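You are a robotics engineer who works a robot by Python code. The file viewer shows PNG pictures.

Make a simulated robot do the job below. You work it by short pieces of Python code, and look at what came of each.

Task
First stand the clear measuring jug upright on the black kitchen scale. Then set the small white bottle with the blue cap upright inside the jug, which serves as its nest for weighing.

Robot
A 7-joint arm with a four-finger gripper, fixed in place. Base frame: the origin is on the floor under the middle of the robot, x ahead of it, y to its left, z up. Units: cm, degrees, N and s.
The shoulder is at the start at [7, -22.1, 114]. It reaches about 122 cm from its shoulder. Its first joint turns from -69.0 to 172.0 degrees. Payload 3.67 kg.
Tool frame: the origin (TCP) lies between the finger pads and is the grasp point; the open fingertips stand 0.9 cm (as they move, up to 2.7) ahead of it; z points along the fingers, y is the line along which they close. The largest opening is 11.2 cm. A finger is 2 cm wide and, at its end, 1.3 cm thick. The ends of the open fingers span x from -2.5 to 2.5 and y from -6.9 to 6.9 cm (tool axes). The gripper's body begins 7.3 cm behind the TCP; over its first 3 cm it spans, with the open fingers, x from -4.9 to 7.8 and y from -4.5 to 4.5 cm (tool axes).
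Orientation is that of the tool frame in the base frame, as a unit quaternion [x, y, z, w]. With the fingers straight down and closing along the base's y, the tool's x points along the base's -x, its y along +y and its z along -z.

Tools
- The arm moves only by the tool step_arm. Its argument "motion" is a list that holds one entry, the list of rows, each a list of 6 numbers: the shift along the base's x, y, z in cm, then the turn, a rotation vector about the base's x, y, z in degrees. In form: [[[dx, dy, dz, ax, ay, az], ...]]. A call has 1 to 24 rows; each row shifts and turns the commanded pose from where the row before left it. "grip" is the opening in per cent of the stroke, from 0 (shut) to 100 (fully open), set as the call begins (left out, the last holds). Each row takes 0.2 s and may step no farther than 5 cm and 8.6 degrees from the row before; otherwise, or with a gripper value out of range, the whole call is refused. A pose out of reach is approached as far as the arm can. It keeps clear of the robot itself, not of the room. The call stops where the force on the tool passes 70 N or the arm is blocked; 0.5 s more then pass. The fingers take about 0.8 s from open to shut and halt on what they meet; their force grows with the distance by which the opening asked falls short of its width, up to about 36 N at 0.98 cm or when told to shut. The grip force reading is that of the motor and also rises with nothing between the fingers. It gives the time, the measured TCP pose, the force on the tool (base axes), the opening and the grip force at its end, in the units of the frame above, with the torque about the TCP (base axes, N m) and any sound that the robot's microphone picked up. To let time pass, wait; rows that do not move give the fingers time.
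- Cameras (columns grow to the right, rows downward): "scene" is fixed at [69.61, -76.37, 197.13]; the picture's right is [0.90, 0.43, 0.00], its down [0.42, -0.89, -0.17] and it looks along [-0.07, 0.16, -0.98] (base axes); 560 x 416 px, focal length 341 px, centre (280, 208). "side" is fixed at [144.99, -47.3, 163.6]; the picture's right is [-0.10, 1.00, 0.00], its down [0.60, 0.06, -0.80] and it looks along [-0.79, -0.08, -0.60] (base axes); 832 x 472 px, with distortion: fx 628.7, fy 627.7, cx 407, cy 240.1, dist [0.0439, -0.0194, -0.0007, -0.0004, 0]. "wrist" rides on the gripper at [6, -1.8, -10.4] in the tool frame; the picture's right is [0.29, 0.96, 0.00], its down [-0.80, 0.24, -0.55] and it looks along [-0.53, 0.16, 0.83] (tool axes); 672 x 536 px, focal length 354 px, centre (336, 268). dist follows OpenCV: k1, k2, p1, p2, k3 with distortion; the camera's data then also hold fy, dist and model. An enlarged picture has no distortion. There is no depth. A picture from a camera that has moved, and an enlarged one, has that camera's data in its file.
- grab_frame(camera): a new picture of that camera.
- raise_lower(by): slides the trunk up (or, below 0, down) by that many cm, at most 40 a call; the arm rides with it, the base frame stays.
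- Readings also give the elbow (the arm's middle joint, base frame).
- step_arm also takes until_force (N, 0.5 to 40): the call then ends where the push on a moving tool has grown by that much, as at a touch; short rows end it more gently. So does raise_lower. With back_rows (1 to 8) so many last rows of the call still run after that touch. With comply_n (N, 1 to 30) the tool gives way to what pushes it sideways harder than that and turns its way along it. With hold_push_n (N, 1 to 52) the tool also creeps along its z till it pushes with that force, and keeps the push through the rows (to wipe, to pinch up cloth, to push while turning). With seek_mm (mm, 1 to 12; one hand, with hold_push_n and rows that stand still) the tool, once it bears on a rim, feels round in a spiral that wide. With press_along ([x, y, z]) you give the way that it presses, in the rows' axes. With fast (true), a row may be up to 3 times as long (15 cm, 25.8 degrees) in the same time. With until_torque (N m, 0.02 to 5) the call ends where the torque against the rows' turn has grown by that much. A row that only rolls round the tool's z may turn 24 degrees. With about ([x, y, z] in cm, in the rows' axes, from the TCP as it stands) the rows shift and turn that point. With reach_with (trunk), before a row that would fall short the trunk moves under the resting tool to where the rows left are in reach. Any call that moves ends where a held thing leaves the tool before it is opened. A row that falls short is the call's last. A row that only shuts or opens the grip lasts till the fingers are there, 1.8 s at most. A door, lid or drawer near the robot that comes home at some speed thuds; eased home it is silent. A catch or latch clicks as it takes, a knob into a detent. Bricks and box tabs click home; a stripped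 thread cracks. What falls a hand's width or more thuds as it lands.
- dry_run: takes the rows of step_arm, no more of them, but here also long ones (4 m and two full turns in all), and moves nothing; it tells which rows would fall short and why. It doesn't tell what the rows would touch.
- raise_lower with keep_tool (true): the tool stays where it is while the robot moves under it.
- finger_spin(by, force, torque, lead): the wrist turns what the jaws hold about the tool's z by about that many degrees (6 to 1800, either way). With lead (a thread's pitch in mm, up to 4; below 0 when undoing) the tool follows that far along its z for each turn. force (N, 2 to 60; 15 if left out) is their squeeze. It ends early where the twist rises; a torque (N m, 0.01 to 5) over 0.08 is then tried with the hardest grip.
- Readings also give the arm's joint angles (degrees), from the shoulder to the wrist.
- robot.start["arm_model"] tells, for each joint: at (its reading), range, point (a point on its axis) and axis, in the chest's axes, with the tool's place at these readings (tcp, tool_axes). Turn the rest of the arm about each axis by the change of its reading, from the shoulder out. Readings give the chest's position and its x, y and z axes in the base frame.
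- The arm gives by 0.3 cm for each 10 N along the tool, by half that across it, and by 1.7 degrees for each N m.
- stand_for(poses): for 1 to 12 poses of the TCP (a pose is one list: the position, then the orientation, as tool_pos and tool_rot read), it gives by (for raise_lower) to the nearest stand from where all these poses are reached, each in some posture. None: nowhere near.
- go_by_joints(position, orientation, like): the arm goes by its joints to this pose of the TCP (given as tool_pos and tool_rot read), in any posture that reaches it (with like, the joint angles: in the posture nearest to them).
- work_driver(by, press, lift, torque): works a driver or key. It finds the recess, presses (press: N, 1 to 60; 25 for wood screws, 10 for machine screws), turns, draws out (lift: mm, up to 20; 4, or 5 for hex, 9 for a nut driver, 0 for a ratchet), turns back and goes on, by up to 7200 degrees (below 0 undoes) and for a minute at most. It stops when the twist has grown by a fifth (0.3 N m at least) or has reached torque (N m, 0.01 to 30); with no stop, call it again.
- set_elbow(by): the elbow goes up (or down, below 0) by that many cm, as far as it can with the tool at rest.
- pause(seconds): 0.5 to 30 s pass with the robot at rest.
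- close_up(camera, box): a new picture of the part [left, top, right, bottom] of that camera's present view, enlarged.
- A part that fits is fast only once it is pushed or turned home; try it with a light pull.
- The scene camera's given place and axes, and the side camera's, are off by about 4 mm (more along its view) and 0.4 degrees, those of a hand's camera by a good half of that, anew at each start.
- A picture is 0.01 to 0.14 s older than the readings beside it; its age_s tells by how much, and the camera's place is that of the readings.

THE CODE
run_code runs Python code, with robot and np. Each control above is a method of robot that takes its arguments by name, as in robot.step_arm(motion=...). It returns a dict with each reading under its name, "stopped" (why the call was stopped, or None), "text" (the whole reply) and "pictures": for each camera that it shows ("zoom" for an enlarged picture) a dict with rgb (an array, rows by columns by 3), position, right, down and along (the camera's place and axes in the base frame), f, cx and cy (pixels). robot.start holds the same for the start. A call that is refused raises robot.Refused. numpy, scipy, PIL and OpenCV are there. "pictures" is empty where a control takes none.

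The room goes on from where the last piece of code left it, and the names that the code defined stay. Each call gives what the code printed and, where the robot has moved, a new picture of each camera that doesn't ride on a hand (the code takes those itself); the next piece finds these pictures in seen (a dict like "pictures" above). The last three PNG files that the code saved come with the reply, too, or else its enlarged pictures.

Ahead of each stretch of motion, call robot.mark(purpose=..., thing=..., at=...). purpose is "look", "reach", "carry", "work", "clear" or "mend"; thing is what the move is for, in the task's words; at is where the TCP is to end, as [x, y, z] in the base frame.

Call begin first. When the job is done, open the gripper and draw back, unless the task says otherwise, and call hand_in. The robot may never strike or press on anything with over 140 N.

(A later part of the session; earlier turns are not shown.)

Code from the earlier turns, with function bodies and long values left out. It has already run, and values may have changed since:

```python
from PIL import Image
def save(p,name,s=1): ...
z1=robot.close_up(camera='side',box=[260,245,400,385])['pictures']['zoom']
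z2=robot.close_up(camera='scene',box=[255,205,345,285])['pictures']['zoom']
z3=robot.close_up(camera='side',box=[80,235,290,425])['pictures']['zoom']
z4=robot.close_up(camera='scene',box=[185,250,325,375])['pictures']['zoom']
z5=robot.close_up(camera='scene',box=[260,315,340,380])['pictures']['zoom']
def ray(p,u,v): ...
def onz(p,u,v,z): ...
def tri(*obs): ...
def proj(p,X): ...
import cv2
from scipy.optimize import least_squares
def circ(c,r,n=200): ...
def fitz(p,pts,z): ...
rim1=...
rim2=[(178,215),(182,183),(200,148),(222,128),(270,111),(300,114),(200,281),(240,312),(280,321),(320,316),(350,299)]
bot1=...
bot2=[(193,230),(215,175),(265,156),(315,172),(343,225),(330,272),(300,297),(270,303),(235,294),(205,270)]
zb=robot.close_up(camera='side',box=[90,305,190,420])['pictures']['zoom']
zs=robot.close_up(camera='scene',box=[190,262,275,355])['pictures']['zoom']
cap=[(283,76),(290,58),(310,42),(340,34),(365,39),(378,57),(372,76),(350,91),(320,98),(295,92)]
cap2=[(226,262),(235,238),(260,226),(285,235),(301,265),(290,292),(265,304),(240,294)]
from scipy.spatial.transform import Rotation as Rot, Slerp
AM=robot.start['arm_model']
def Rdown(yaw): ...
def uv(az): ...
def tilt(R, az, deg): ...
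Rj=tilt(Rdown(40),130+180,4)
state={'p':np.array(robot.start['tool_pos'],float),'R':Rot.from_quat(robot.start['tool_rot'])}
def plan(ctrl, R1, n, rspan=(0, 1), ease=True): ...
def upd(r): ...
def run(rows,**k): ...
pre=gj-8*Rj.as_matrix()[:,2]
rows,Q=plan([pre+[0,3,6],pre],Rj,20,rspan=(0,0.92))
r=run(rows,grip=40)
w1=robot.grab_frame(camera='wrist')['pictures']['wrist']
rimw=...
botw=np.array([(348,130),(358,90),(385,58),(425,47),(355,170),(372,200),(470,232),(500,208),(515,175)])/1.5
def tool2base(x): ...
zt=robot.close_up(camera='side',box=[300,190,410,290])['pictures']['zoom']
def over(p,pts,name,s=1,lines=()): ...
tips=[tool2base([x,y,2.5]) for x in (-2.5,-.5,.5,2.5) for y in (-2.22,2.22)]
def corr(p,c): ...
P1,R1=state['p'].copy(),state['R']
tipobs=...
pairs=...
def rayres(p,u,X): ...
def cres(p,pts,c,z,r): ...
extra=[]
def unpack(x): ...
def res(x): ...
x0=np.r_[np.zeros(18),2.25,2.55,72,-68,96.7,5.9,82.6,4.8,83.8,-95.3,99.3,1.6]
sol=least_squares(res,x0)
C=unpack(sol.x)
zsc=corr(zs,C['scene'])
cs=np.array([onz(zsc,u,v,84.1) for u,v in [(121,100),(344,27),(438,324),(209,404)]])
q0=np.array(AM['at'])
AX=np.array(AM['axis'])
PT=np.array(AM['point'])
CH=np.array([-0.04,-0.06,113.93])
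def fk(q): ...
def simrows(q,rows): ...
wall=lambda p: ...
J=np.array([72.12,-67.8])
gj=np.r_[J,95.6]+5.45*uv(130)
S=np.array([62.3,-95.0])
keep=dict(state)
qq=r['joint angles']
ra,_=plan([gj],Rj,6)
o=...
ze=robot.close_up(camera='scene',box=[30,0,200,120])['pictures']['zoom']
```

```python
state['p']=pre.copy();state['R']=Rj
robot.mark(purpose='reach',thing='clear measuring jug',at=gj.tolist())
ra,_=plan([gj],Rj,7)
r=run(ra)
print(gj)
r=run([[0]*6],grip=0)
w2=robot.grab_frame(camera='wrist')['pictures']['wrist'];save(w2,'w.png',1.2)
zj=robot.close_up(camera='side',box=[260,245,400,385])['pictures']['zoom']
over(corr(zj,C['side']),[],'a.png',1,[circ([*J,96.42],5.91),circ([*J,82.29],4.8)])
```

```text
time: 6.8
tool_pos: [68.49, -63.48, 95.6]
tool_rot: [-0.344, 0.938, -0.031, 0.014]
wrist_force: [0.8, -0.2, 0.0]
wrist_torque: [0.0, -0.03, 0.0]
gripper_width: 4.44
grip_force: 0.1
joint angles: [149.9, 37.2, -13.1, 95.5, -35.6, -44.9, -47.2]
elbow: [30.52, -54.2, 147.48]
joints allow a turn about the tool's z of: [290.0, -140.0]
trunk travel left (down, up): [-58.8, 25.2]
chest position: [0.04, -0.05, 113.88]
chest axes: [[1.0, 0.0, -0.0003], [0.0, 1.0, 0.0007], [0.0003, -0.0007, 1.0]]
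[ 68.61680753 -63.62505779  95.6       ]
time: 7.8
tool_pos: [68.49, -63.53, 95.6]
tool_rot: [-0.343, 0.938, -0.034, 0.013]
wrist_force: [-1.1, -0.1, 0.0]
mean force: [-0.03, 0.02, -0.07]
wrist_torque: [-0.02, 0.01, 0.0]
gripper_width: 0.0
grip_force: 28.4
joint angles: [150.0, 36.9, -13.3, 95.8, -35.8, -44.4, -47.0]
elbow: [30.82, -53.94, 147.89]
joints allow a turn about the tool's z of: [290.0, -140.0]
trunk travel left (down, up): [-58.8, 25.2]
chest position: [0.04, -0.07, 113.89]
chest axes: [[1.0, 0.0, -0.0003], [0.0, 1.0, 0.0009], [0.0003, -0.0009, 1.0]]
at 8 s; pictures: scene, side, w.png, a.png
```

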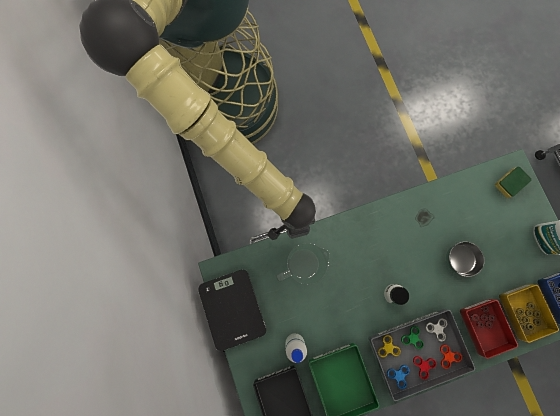

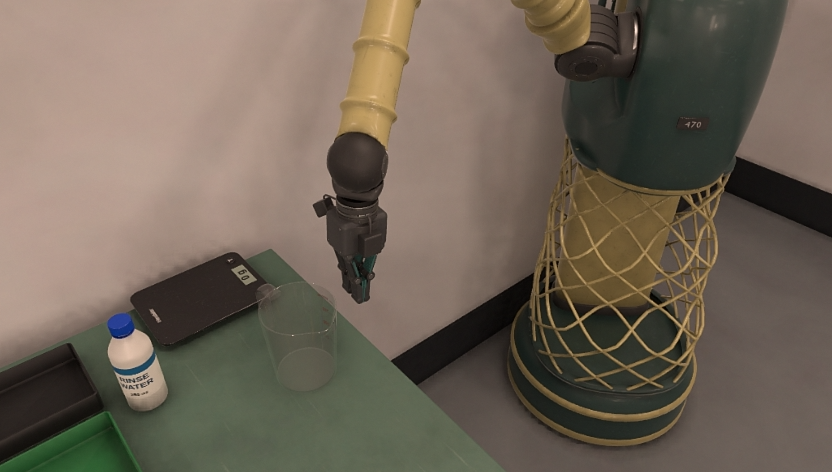

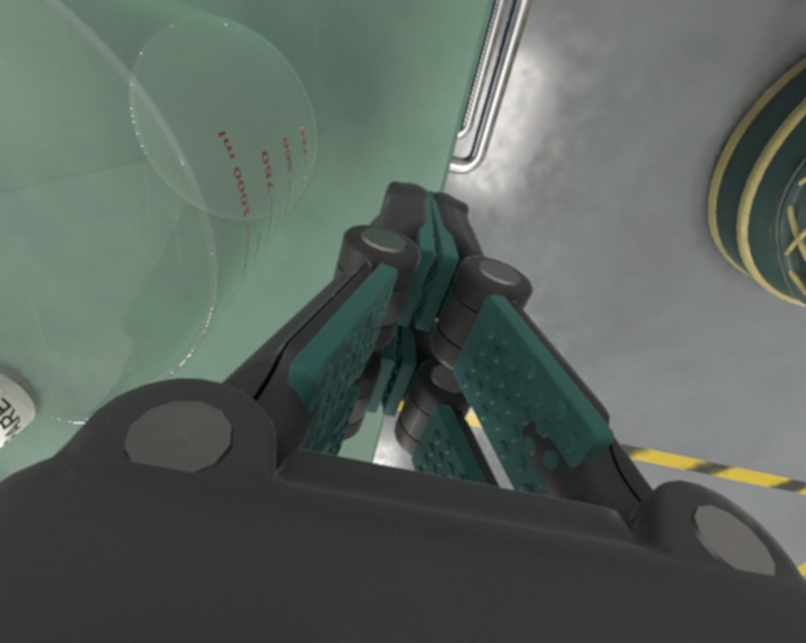

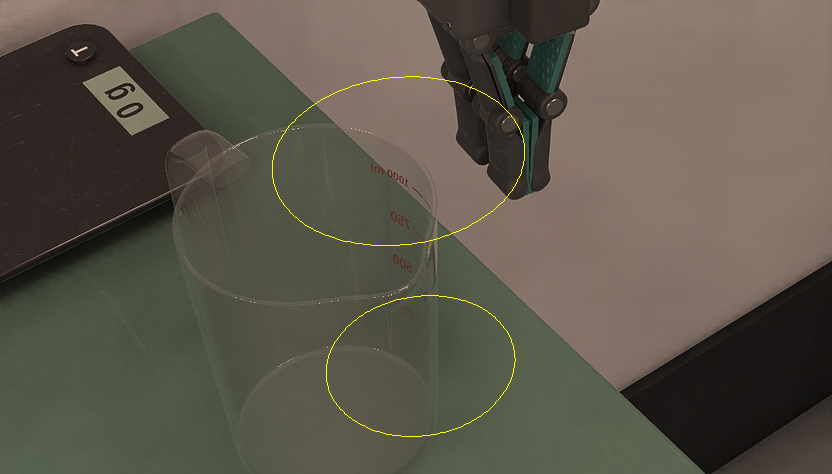

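```python
import glob
print(sorted(glob.glob('*.png')), r['pictures'].keys())
zj1=robot.close_up(camera='side',box=[235,265,365,400])['pictures']['zoom']
zj2=robot.close_up(camera='scene',box=[260,225,345,300])['pictures']['zoom']
zj3=robot.close_up(camera='side',box=[245,272,325,352])['pictures']['zoom']
```

```text
['a.png', 'w.png'] dict_keys([])
at 8 s; pictures: 068_zoom.png, 069_zoom.png, 070_zoom.png
```

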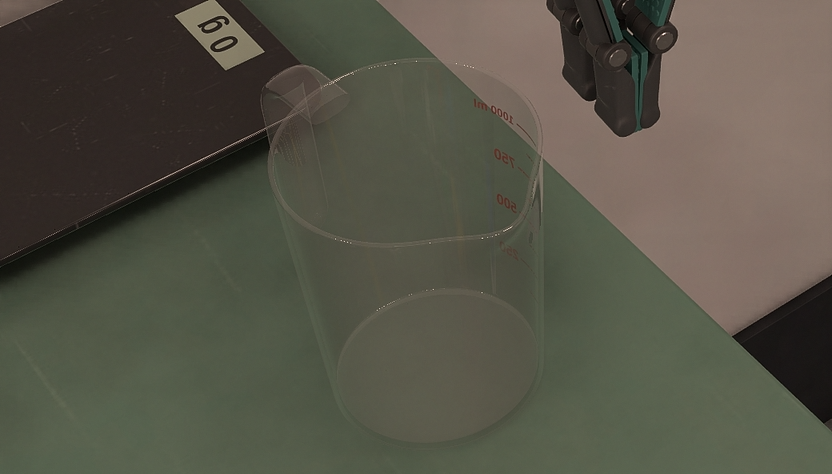

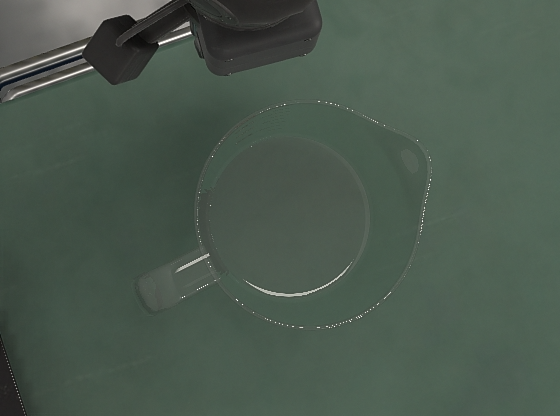

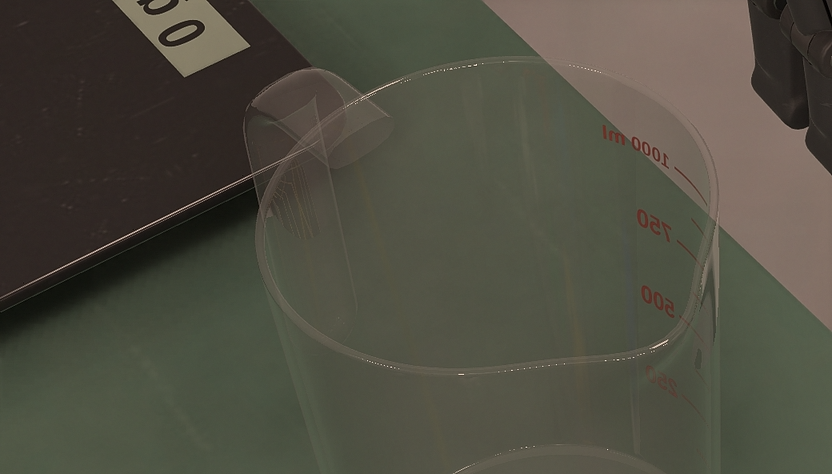

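```python
a1=corr(zj1,C['side']);a2=corr(zj2,C['scene']);a3=corr(zj3,C['side']);aw=corr(w2,C['wrist'])
rimA=[(256,245),(270,190),(310,135),(380,87),(450,65),(520,57),(600,68),(670,110),(715,175),(280,305),(340,350),(400,369)]
rimB=[(195,210),(205,168),(235,127),(280,104),(320,101),(220,285),(260,317),(305,328),(350,320),(385,297)]
rimC=np.array([(70,20),(130,85),(180,155),(205,215),(216,280),(207,330)])/1.2
print(fitz(a3,rimA,96.42),fitz(a2,rimB,96.42),fitz(aw,rimC,96.42))
for z in (94,95,96):
    print(z,[onz(a2,*q,z)[:2].round(2) for q in [(134,280),(152,315),(203,244),(221,280)]])
print('spout',onz(a2,428,150,96.4))
# handle profile: intersect side-camera rays with the handle's side planes
J=np.array(fitz(a2,rimB,96.42)[0][:2]+fitz(a3,rimA,96.42)[0][:2])/2
he=(onz(a2,134,280,94)+onz(a2,152,315,94))/2
haz=np.degrees(np.arctan2(*(he[:2]-J)[::-1]));print(J,haz,np.linalg.norm(he[:2]-J))
def onplane(p,u,v,off):
    o,d=ray(p,u,v);n=uv(haz+90);X=o+d*((np.r_[J,0]-o)@n+off)/(d@n);return round(float((X-np.r_[J,0])@uv(haz)),2),round(float(X[2]),2)
print('near side',[onplane(a3,*q,1.05) for q in [(330,168),(290,135),(262,110),(245,112),(244,135),(255,185),(290,320)]])
print('far side',[onplane(a3,*q,-1.05) for q in [(392,118),(350,85),(320,69),(316,98),(330,180),(356,310)]])
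```

```text
(array([ 76.13, -71.31,   5.94]), np.float64(0.12)) (array([ 76.1 , -71.38,   5.88]), np.float64(0.04)) (array([ 76.01, -71.18,   5.74]), np.float64(0.03))
94 [array([ 69.39, -78.44]), array([ 71.04, -79.67]), array([ 71.9 , -75.14]), array([ 73.58, -76.44])]
95 [array([ 69.39, -78.42]), array([ 71.03, -79.64]), array([ 71.88, -75.15]), array([ 73.54, -76.44])]
96 [array([ 69.39, -78.39]), array([ 71.01, -79.6 ]), array([ 71.86, -75.16]), array([ 73.5 , -76.43])]
spout [ 80.46443702 -65.64809312  96.4       ]
[ 76.115 -71.345] -127.42243627402495 9.707664716384889
near side [(5.61, 94.99), (7.37, 95.11), (8.6, 95.27), (9.53, 94.62), (9.83, 93.58), (9.76, 91.72), (9.28, 86.72)]
far side [(5.52, 95.48), (7.36, 95.57), (8.77, 95.31), (9.25, 93.94), (9.29, 90.79), (9.14, 85.69)]
at 8 s; pictures: none, as the robot has not moved
```

```python
J=np.array([76.1,-71.33]);haz=-127.5
Rh=tilt(Rdown(haz+180),haz+180,15)
gh=np.r_[J,93.9]+9.15*uv(haz)
preh=gh-6.5*Rh.as_matrix()[:,2]
print(Rh.as_matrix().T.round(3),gh,preh)
p=state['p']
rows,Q=plan([p+[-1.5,0,7],preh+[-2,4,3],preh],Rh,10)
print(Q.round(1),np.linalg.norm(np.array(rows)[:,:3],axis=1).max())
keep=dict(state);state['p']=preh;state['R']=Rh
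ra,_=plan([gh],Rh,6);state['p']=gh
for azp in (160,145,130):
    Rp=tilt(Rdown(azp+180),azp+180,15);pp=np.r_[S,95.8]+9.15*uv(azp)
    rb,Qb=plan([gh+[0,0,8],pp+[0,0,7],pp+[0,0,1.5]],Rp,20,rspan=(0.1,0.9))
    o=simrows(r['joint angles'],rows+ra+rb);print(azp,o[-1][0].round(),min(wall(e) for _,e in o),min(wall(fk(q)[2][5]) for q,e in o),min(wall(q) for q in Qb))
print([round(float(wall(e)),1) for _,e in o])
state.update(keep)
```

```text
[[-0.588 -0.766 -0.259]
 [-0.793  0.609  0.   ]
 [ 0.158  0.205 -0.966]] [ 70.52983292 -78.58918306  93.9       ] [ 69.50569909 -79.92386026 100.17851787]
[[ 68.5 -63.5  95.6]
 [ 68.4 -63.5  96.1]
 [ 68.1 -63.7  97.7]
 [ 67.6 -64.4  99.9]
 [ 67.3 -66.5 102.1]
 [ 67.2 -69.8 102.9]
 [ 67.5 -73.2 102.8]
 [ 68.1 -76.1 102.1]
 [ 68.8 -78.3 101.2]
 [ 69.3 -79.5 100.5]
 [ 69.5 -79.9 100.2]] 3.3983891776993347
160 [165.  49. -41.  84. -21. -40. -24.] 2.8749003575572876 5.987752456509139 8.365990219599878
145 [160.  43. -41.  87. -16. -35. -10.] 4.751136601831768 9.700614932122354 10.644066488874856
130 [153.  37. -41.  89. -10. -32.   4.] 5.564120687362262 13.585778499970528 13.030422360668343
[18.2, 16.8, 14.4, 11.5, 8.9, 6.9, 5.9, 5.6, 5.6, 5.7, 5.8, 5.9, 6.2, 6.5, 6.7, 6.8, 6.8, 6.8, 6.7, 6.5, 6.3, 6.1, 6.0, 6.0, 6.4, 7.1, 8.2, 9.6, 11.1, 12.8, 14.4, 15.9, 15.6, 15.5, 15.5, 15.5]
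at 8 s; pictures: none, as the robot has not moved
```

```python
def swivel_top(q):
    q=np.array(q,float);p,R,_,_=fk(q)
    for it in range(400):
        pp,RR,ps,ax=fk(q)
        Jm=np.r_[np.cross(ax,(pp-ps)/100).T,ax.T];n=np.linalg.svd(Jm)[2][-1]
        g=fk(q+n*.1)[2][3][2]-fk(q-n*.1)[2][3][2]
        e=np.r_[(p-pp)/100,Rot.from_matrix(R@RR.T).as_rotvec()]
        q+=np.degrees(np.linalg.pinv(Jm)@e)+n*np.clip(g*100,-1,1)
    return q
qt=swivel_top(r['joint angles']);print(qt.round(),fk(qt)[2][3],wall(fk(qt)[2][3]))
keep=dict(state)
for th,rr in ((-5,8.75),(0,8.7),(5,8.85),(10,9.05)):
  for nm,qs in (('now',r['joint angles']),('top',qt)):
    state.update(keep)
    Rh=tilt(Rdown(haz+180),haz+180,th);gh=np.r_[J,93.9]+rr*uv(haz);preh=gh-6.5*Rh.as_matrix()[:,2]
    rows,Q=plan([p+[-1.5,0,7],preh+[-2,4,3],preh],Rh,10)
    state['p']=preh;state['R']=Rh
    ra,_=plan([gh],Rh,6);state['p']=gh
    azp=120
    Rp=tilt(Rdown(azp+180),azp+180,th);pp=np.r_[S,95.8]+rr*uv(azp)
    rb,Qb=plan([gh+[0,0,8],pp+[0,0,7],pp+[0,0,1.5]],Rp,20,rspan=(0.08,0.85))
    o=simrows(qs,rows+ra+rb);w=[wall(e) for _,e in o]
    print(th,nm,o[-1][0].round(),np.round([min(w[:16]),min(w[16:]),w[-1],min(wall(fk(q)[2][5]) for q,e in o)],1), max(q[0] for q,e in o).round())
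state.update(keep)
```

```text
[144.  21. -26.  96.  -2. -39. -72.] [ 37.90679166 -42.71744718 150.50350385] 31.95369192487763
-5 now [145.  41. -35.  73.  -7. -61.  12.] [15.2 16.2 16.2 14.1] 155.0
-5 top [132.  30. -50.  73.  24. -63.  -7.] [27.4 27.4 28.7 14.1] 148.0
0 now [147.  40. -37.  77.  -7. -54.  13.] [13.  13.8 16.6 14.5] 156.0
0 top [134.  28. -51.  77.  25. -57.  -8.] [24.3 24.5 29.3 14.5] 149.0
5 now [148.  38. -38.  81.  -8. -47.  13.] [10.5 11.3 17.4 15.1] 157.0
5 top [135.  27. -51.  81.  26. -50.  -9.] [21.2 21.6 30.  15.1] 150.0
10 now [149.  36. -40.  85.  -7. -40.  14.] [ 7.9  8.8 18.5 15.6] 158.0
10 top [137.  25. -51.  85.  28. -43. -11.] [18.1 18.8 30.6 15.6] 151.0
at 8 s; pictures: none, as the robot has not moved
```

```python
th,rr=10,9.05
Rh=tilt(Rdown(haz+180),haz+180,th);gh=np.r_[J,93.9]+rr*uv(haz);preh=gh-6.5*Rh.as_matrix()[:,2]
robot.mark(purpose='mend',thing='clear measuring jug',at=gh.tolist())
r=upd(robot.set_elbow(by=2.4))
p=state['p']
rows,Q=plan([p+[-1.5,0,7],preh+[-2,4,3],preh],Rh,11)
o=simrows(r['joint angles'],rows);w=min(wall(e) for _,e in o);print(w,np.linalg.norm(np.array(rows)[:,3:],axis=1).max())
if w>13:
    r=run(rows,grip=40)
    w3=robot.grab_frame(camera='wrist')['pictures']['wrist']
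    H=lambda rr,z,off:np.r_[J,z]+rr*uv(haz)+off*uv(haz+90)
    prof=[(5.7,95.25),(7.4,95.35),(8.7,95.25),(9.5,94.6),(9.83,93.6),(9.76,91.7),(9.3,86.7)]
    hl=lambda:[np.array([H(a,b,s) for a,b in prof]) for s in (1.03,-1.03)]
    over(corr(w3,C['wrist']),[],'a.png',1.5,[circ([*J,96.42],5.91)]+hl());save(w3,'w.png',1.5)
```

```text
time: 8.8
tool_pos: [68.5, -63.5, 95.63]
tool_rot: [-0.343, 0.939, -0.034, 0.013]
wrist_force: [-0.3, -0.3, -0.6]
wrist_torque: [0.01, -0.01, 0.0]
gripper_width: 0.0
grip_force: 28.5
joint angles: [147.5, 30.0, -19.0, 95.7, -21.9, -40.7, -57.0]
elbow: [33.81, -49.04, 149.63]
trunk travel left (down, up): [-58.8, 25.2]
chest position: [0.01, -0.11, 114.1]
chest axes: [[1.0, -0.0002, -0.0005], [0.0002, 1.0, 0.0003], [0.0005, -0.0003, 1.0]]
11.85273125919174 2.3711610724513728
at 9 s; pictures: scene, side
```

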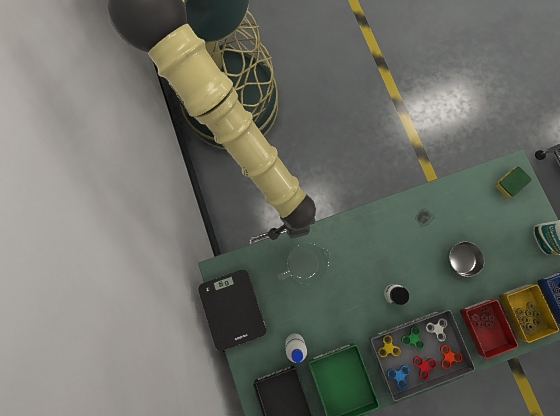

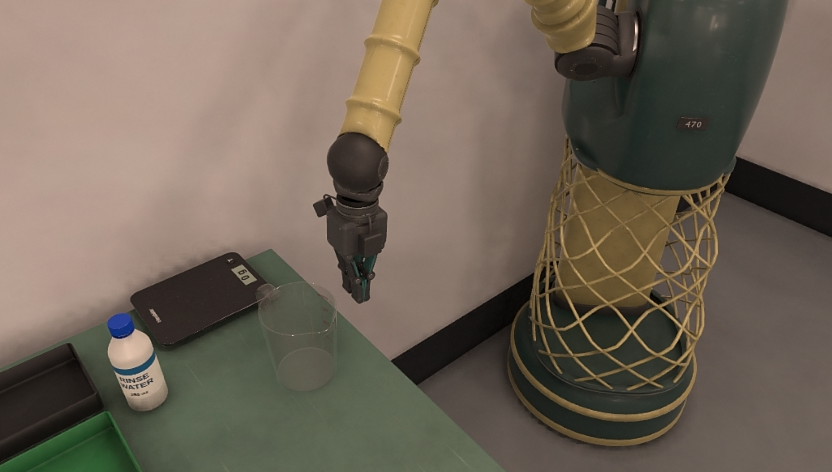

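```python
th,rr=4,8.85
Rh=tilt(Rdown(haz+180),haz+180,th);gh=np.r_[J,93.9]+rr*uv(haz);preh=gh-6.3*Rh.as_matrix()[:,2]
robot.mark(purpose='mend',thing='clear measuring jug',at=gh.tolist())
p=state['p']
rows,Q=plan([p+[-1.5,0,7],preh+[-2.5,4,3],preh],Rh,11)
o=simrows(r['joint angles'],rows);w=min(wall(e) for _,e in o);print(w)
if w>13:
    r=run(rows,grip=40)
    w3=robot.grab_frame(camera='wrist')['pictures']['wrist']
    H=lambda rr,z,off:np.r_[J,z]+rr*uv(haz)+off*uv(haz+90)
    prof=[(5.7,95.25),(7.4,95.35),(8.7,95.25),(9.5,94.6),(9.83,93.6),(9.76,91.7),(9.3,86.7)]
    hl=lambda:[np.array([H(a,b,s) for a,b in prof]) for s in (1.03,-1.03)]
    over(corr(w3,C['wrist']),[],'a.png',1.5,[circ([*J,96.42],5.91)]+hl());save(w3,'w.png',1.5)
    print(preh)
```

```text
15.23618009137042
time: 11.4
tool_pos: [70.52, -78.85, 100.16]
tool_rot: [-0.439, 0.898, 0.016, 0.028]
wrist_force: [-0.2, 0.5, 0.2]
wrist_torque: [0.01, 0.01, 0.04]
gripper_width: 4.49
grip_force: 0.0
joint angles: [144.7, 44.0, -14.1, 71.1, -23.5, -61.6, -80.5]
elbow: [31.18, -58.85, 142.18]
joints allow a turn about the tool's z of: [300.0, -110.0]
trunk travel left (down, up): [-58.8, 25.2]
chest position: [-0.03, -0.15, 114.1]
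chest axes: [[1.0, -0.0001, -0.0001], [0.0001, 1.0, 0.0007], [0.0001, -0.0007, 1.0]]
[ 70.44493153 -78.69982871 100.18465352]
at 11 s; pictures: scene, side, a.png, w.png
```

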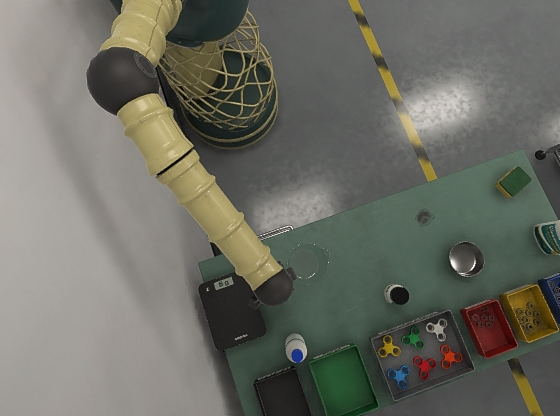

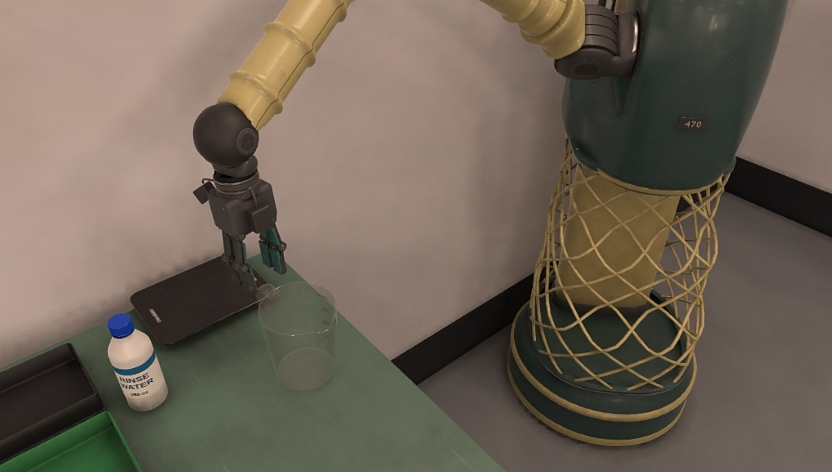

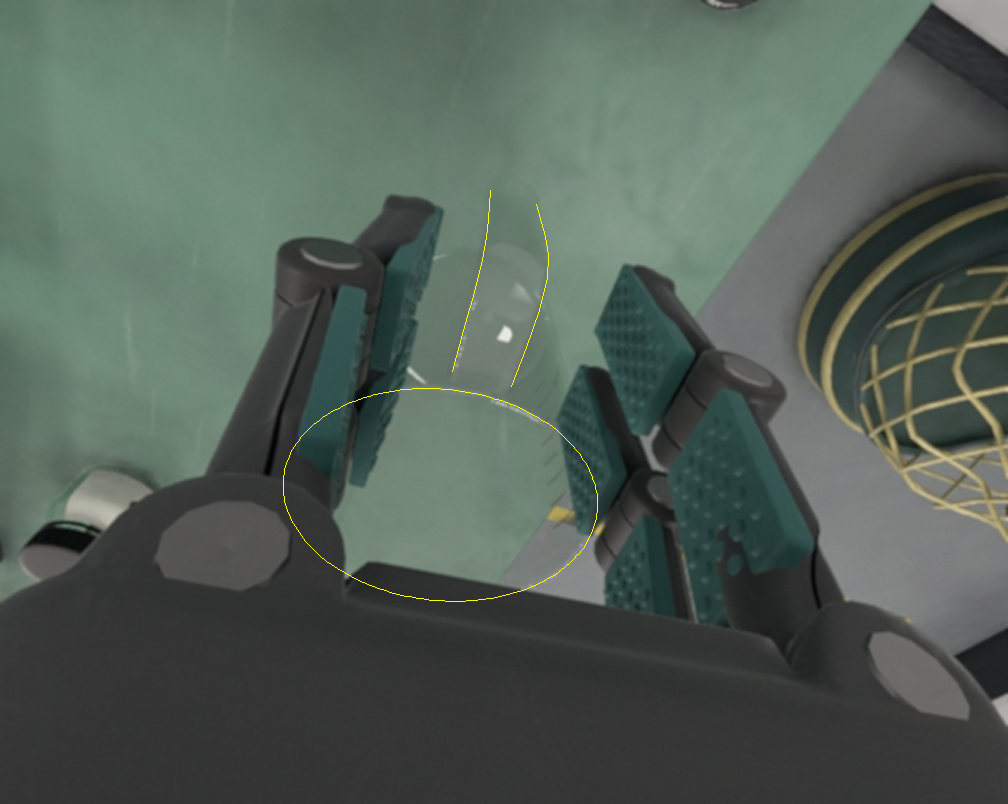

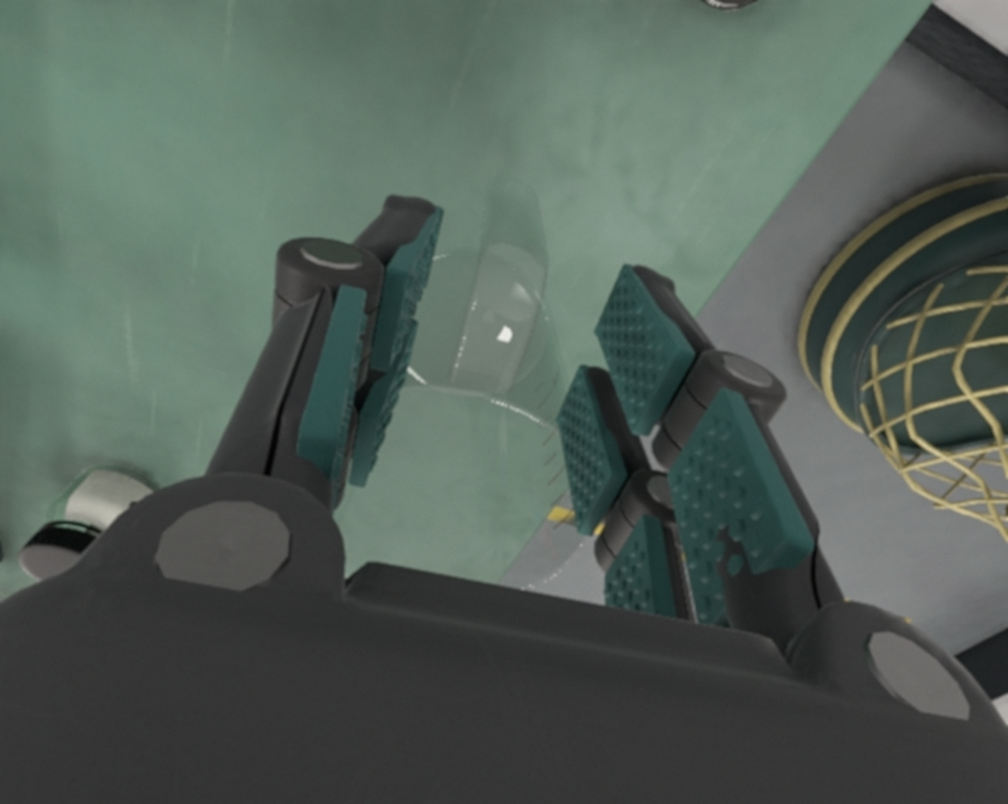

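```python
robot.mark(purpose='reach',thing='clear measuring jug',at=gh.tolist())
ra,_=plan([gh],Rh,6)
r=run(ra)
zA=robot.close_up(camera='side',box=[225,255,365,400])['pictures']['zoom']
print(gh)
if np.linalg.norm(r['wrist_force'])<4:
    r=run([[0]*6],grip=12)
zB=robot.close_up(camera='side',box=[225,255,365,400])['pictures']['zoom']
w4=robot.grab_frame(camera='wrist')['pictures']['wrist']
L=[circ([*J,96.42],5.91),circ([*J,82.29],4.8)]
over(corr(zA,C['side']),[],'a.png',1,L);over(corr(zB,C['side']),[],'b.png',1,L);over(corr(w4,C['wrist']),[],'w.png',1.2,L)
```

```text
time: 12.9
tool_pos: [70.74, -78.27, 93.79]
tool_rot: [-0.444, 0.895, 0.018, 0.032]
wrist_force: [0.4, -0.2, -0.4]
wrist_torque: [-0.01, 0.01, 0.0]
gripper_width: 4.49
grip_force: 0.1
joint angles: [140.5, 45.6, -12.5, 72.4, -23.6, -56.4, -80.9]
elbow: [32.49, -60.15, 139.38]
joints allow a turn about the tool's z of: [300.0, -110.0]
trunk travel left (down, up): [-58.8, 25.2]
chest position: [0.03, -0.15, 113.97]
chest axes: [[1.0, 0.0, -0.0003], [0.0, 1.0, 0.0009], [0.0003, -0.0009, 1.0]]
[ 70.71246135 -78.35117706  93.9       ]
time: 13.7
tool_pos: [70.74, -78.27, 93.8]
tool_rot: [-0.444, 0.895, 0.018, 0.032]
wrist_force: [-0.6, 0.0, -0.5]
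mean force: [-0.2, -0.07, -0.31]
wrist_torque: [-0.02, 0.05, -0.01]
gripper_width: 2.2
grip_force: 30.3
joint angles: [140.5, 45.6, -12.5, 72.4, -23.6, -56.5, -80.9]
elbow: [32.49, -60.15, 139.38]
joints allow a turn about the tool's z of: [300.0, -110.0]
trunk travel left (down, up): [-58.8, 25.2]
chest position: [0.04, -0.16, 113.97]
chest axes: [[1.0, 0.0, -0.0003], [0.0, 1.0, 0.0009], [0.0003, -0.0009, 1.0]]
at 14 s; pictures: scene, side, a.png, b.png, w.png
```

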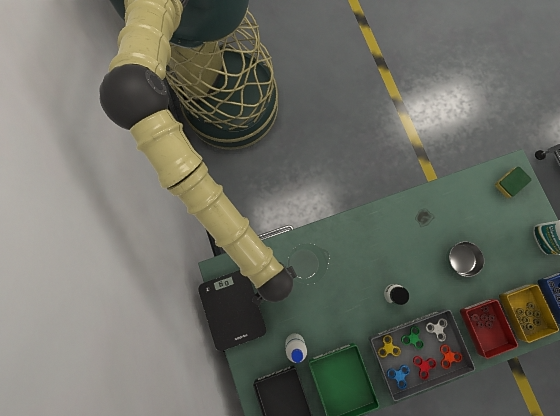

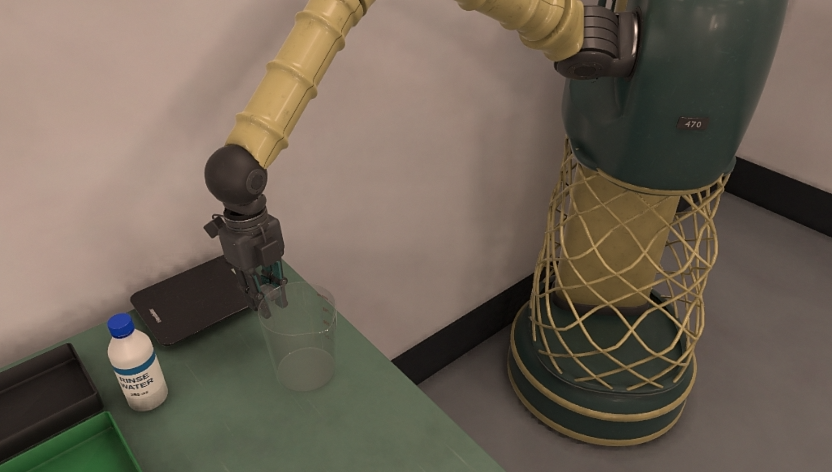

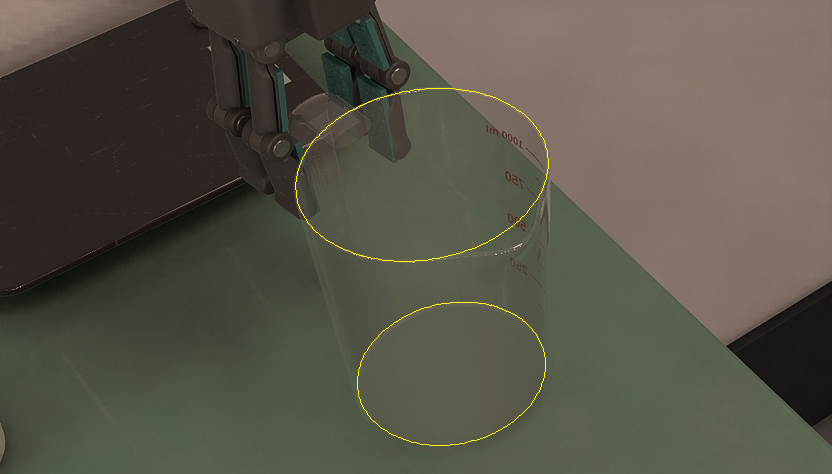

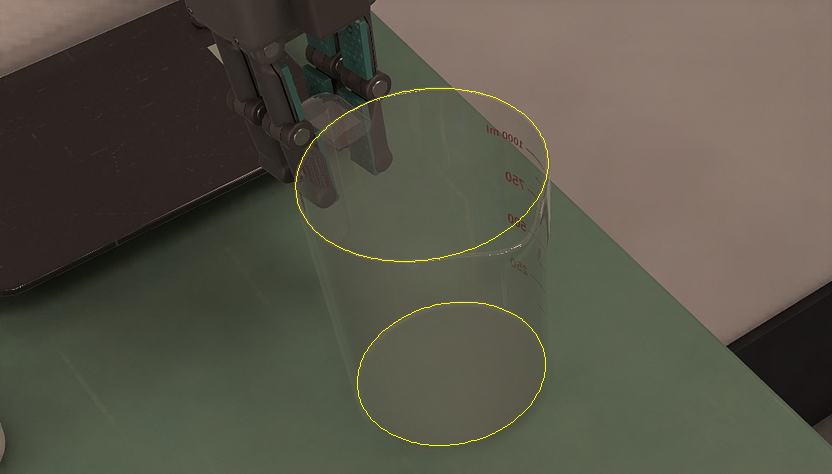

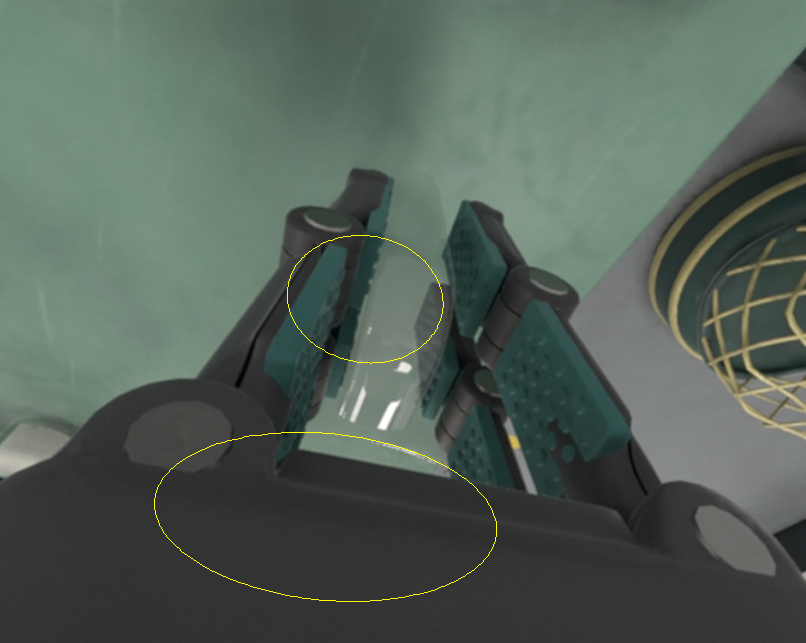

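```python
Pg,Rg=state['p'].copy(),state['R']
jb=np.r_[J,82.0]; jug_in_tool=Rg.inv().apply(jb-Pg)
S=np.array([62.15,-94.9])
def plan_obj(off,ctrl,R1,n,rspan):
    keep=dict(state);state['p']=keep['p']+keep['R'].apply(off)
    rows,Q=plan(ctrl,R1,n,rspan);state.update(keep)
    R=keep['R'];T=[keep['p']]
    for row,q in zip(rows,Q[1:]):
        R=Rot.from_rotvec(row[3:],degrees=True)*R;T.append(q-R.apply(off))
    T=np.array(T);return np.c_[np.diff(T,axis=0),np.array(rows)[:,3:]].tolist(),Q,T
Rp=Rot.from_euler('z',-100,degrees=True)*Rg
sb=np.r_[S,83.8]
rows,Q,T=plan_obj(jug_in_tool,[jb+[0,0,3.5],jb+[-1,-2,7.5],sb+[1,2,6],sb+[0,0,3],sb+[0,0,1.2]],Rp,23,(0.05,0.96))
o=simrows(r['joint angles'],rows)
w=min(wall(e) for _,e in o);A=np.array(rows)
print(w,min(wall(t) for t in T),np.linalg.norm(A[:,:3],axis=1).max(),np.linalg.norm(A[:,3:],axis=1).max())
dr=robot.dry_run(motion=[rows])['text'];print(dr)
if w>13 and dr.startswith('every'):
    robot.mark(purpose='carry',thing='clear measuring jug',at=(T[-1]-[0,0,1.2]).tolist())
    r=run(rows);print(T[-1])
    zC=robot.close_up(camera='side',box=[120,190,290,350])['pictures']['zoom']
    w5=robot.grab_frame(camera='wrist')['pictures']['wrist']
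    mv=lambda X:state['p']+(state['R']*Rg.inv()).apply(X-Pg)
    L2=[mv(l) for l in L]
    over(corr(zC,C['side']),[],'a.png',1.2,L2);save(zC,'b.png',1.2);over(corr(w5,C['wrist']),[],'w.png',1.2,L2)
```

```text
14.89022692412821 12.607626464580672 1.829334963130401 7.499166303809993
every row is in reach
time: 18.7
tool_pos: [56.08, -88.28, 96.86]
tool_rot: [0.401, 0.915, -0.016, 0.038]
wrist_force: [-0.7, -0.1, 0.3]
wrist_torque: [-0.06, -0.06, 0.04]
gripper_width: 2.2
grip_force: 30.1
joint angles: [145.6, 35.5, -43.4, 81.2, 3.9, -46.4, -8.9]
elbow: [32.24, -54.23, 146.18]
joints allow a turn about the tool's z of: [220.0, -200.0]
trunk travel left (down, up): [-58.8, 25.2]
chest position: [0.02, -0.14, 113.97]
chest axes: [[1.0, 0.0, -0.0002], [0.0, 1.0, 0.0007], [0.0002, -0.0007, 1.0]]
[ 56.24618843 -88.41631209  96.8       ]
at 19 s; pictures: scene, side, a.png, b.png, w.png
```

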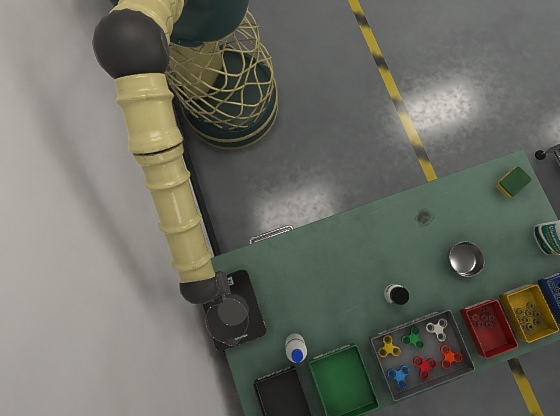

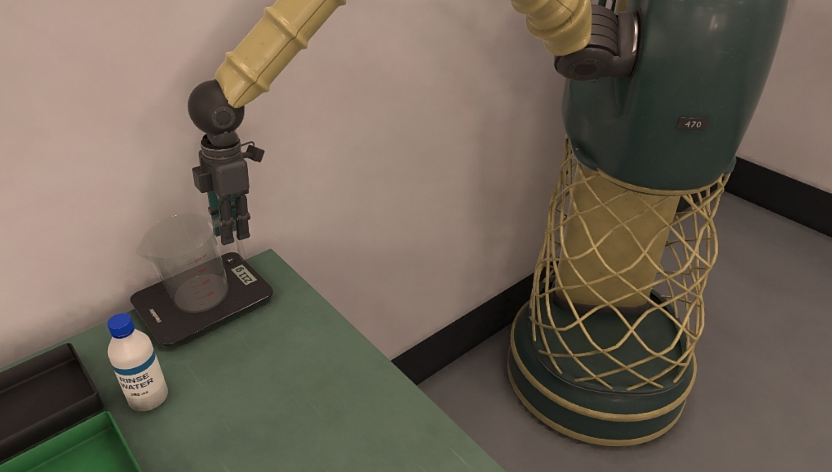

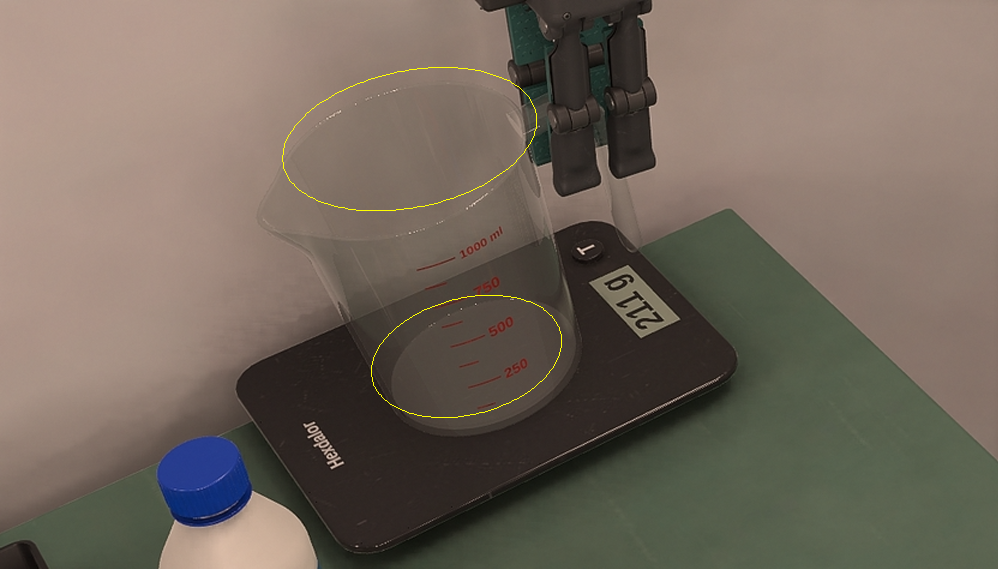

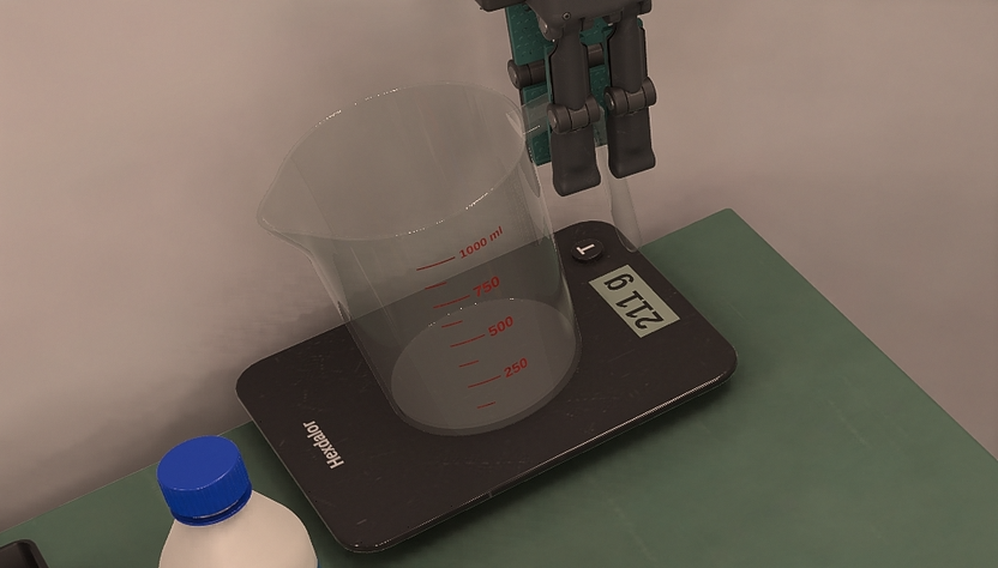

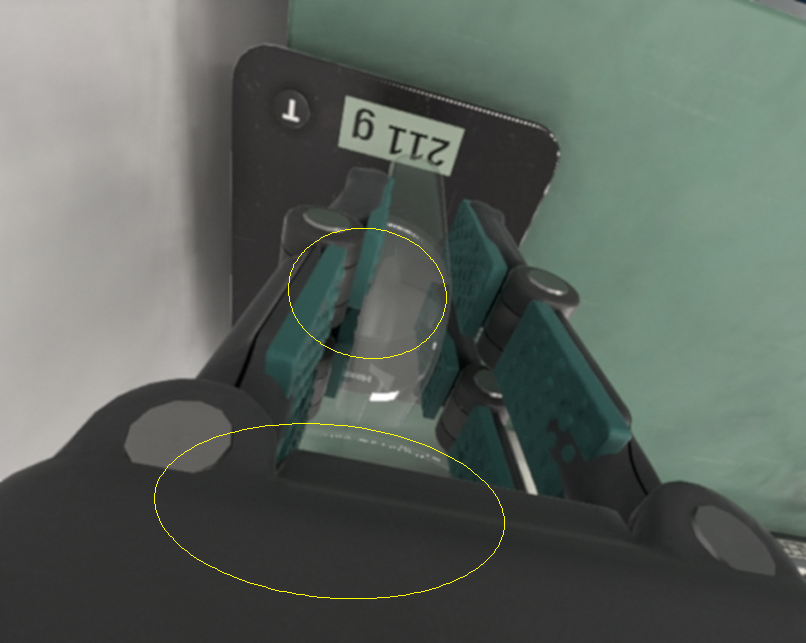

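```python
c=corr(zC,C['side'])
rimD=np.array([(322,123),(360,102),(400,89),(445,83),(485,88),(515,106),(526,135),(517,165),(495,190),(470,207),(420,229)])/1.2
botD=np.array([(391,380),(402,352),(425,328),(465,306),(510,298),(550,308),(572,330),(577,352),(562,385),(530,411),(490,426),(450,429),(415,419),(397,402)])/1.2
def cres3(p,pts,cc,n,rad):
    out=[]
    for u,v in pts:
        o,d=ray(p,u,v);X=o+d*((cc-o)@n)/(d@n);out.append(np.linalg.norm(X-cc)-rad)
    return out
def jr(x):
    n=np.array([x[3],x[4],1]);n/=np.linalg.norm(n)
    return cres3(c,rimD,x[:3]+14.42*n,n,5.88)+cres3(c,botD,x[:3]+.29*n,n,4.8)
s=least_squares(jr,[62,-95,84,0,0]);print(s.x,np.abs(s.fun).max(),np.degrees(np.hypot(*s.x[3:])),np.degrees(np.arctan2(s.x[4],s.x[3])))
zD=robot.close_up(camera='scene',box=[190,265,275,355])['pictures']['zoom']
n=np.array([s.x[3],s.x[4],1]);n/=np.linalg.norm(n)
over(corr(zD,C['scene']),[],'a.png',1.6,[circ(s.x[:3]+14.42*n,5.88),circ(s.x[:3]+.29*n,4.8)]);save(zD,'b.png',1.6)
cw=corr(w5,C['wrist'])
for a,b in [((345,95),(628,265)),((465,128),(680,318)),((450,176),(642,338)),((338,146),(591,284))]: print(tri((cw,a[0]/1.2,a[1]/1.2),(c,b[0]/1.2,b[1]/1.2)))
```

```text
[ 6.16289857e+01 -9.42191939e+01  8.42700355e+01  6.50239679e-02
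 -5.88856745e-02] 0.164752374639912 5.026260319951808 -42.16397349088918
(array([ 52.21, -89.7 ,  83.84]), [0.13, 0.13])
(array([ 56.46, -85.41,  83.91]), [0.09, 0.09])
(array([ 58.22, -87.07,  83.88]), [0.16, 0.16])
(array([ 53.96, -91.33,  83.8 ]), [0.2, 0.2])
at 19 s; pictures: a.png, b.png
```

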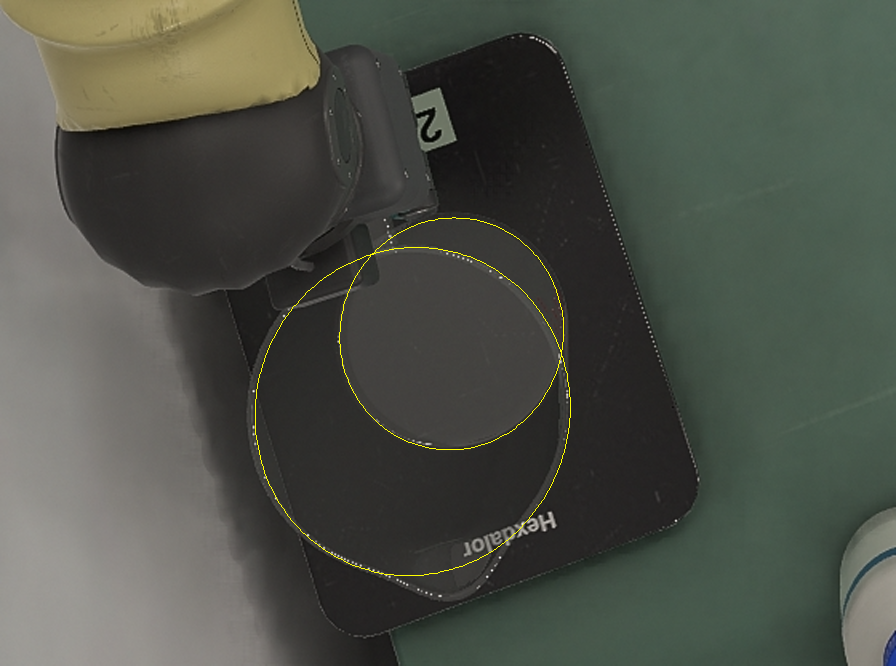

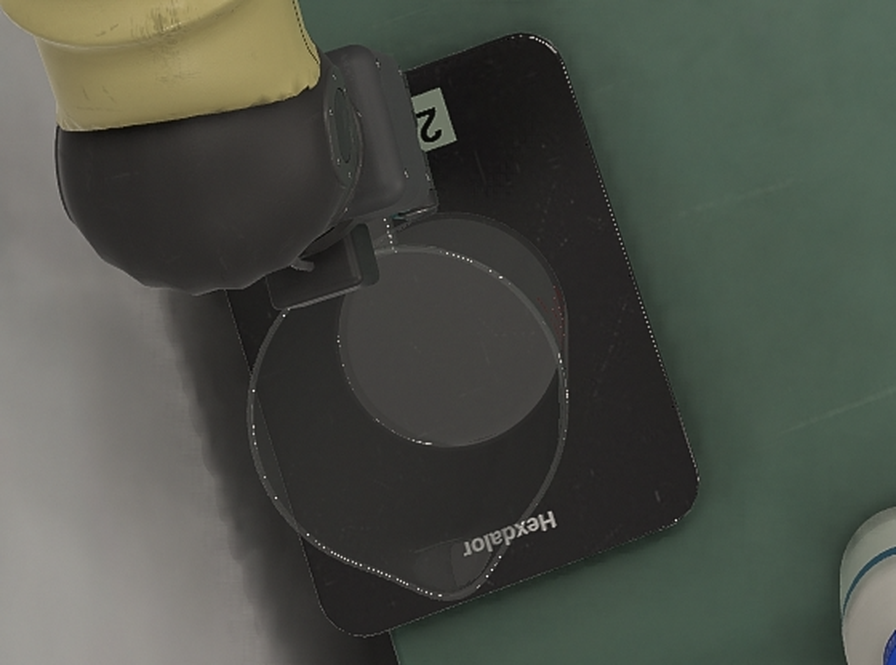

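```python
piv=np.r_[61.55,-94.2,83.84]+4.8*uv(-47)
dR=Rot.from_rotvec(np.cross(uv(-47),[0,0,1])*np.radians(5.0))
print(dR.apply(n))
tgt=piv+dR.apply(state['p']-piv)
rows,_=plan([tgt],dR*state['R'],5)
robot.mark(purpose='carry',thing='clear measuring jug',at=tgt.tolist())
r=run(rows,until_force=5);print(tgt)
zE=robot.close_up(camera='side',box=[120,190,290,350])['pictures']['zoom']
over(corr(zE,C['side']),[],'a.png',1.2,[circ([61.55,-94.2,83.84+14.42],5.88),circ([61.55,-94.2,83.84+.29],4.8)]);save(zE,'b.png',1.2)
```

```text
[0.00533655 0.00507976 0.99997286]
time: 20.0
tool_pos: [55.41, -87.55, 95.64]
tool_rot: [0.4, 0.913, -0.033, 0.071]
wrist_force: [-0.9, -0.4, 1.0]
wrist_torque: [-0.02, -0.05, -0.07]
gripper_width: 2.2
grip_force: 30.3
joint angles: [147.4, 34.7, -44.1, 86.4, 4.1, -38.5, -9.3]
elbow: [31.3, -53.93, 147.33]
joints allow a turn about the tool's z of: [220.0, -200.0]
trunk travel left (down, up): [-58.8, 25.2]
chest position: [0.02, -0.13, 113.97]
chest axes: [[1.0, 0.0, -0.0002], [0.0, 1.0, 0.0007], [0.0002, -0.0007, 1.0]]
[ 55.33946501 -87.48587345  95.68961948]
at 20 s; pictures: scene, side, a.png, b.png
```

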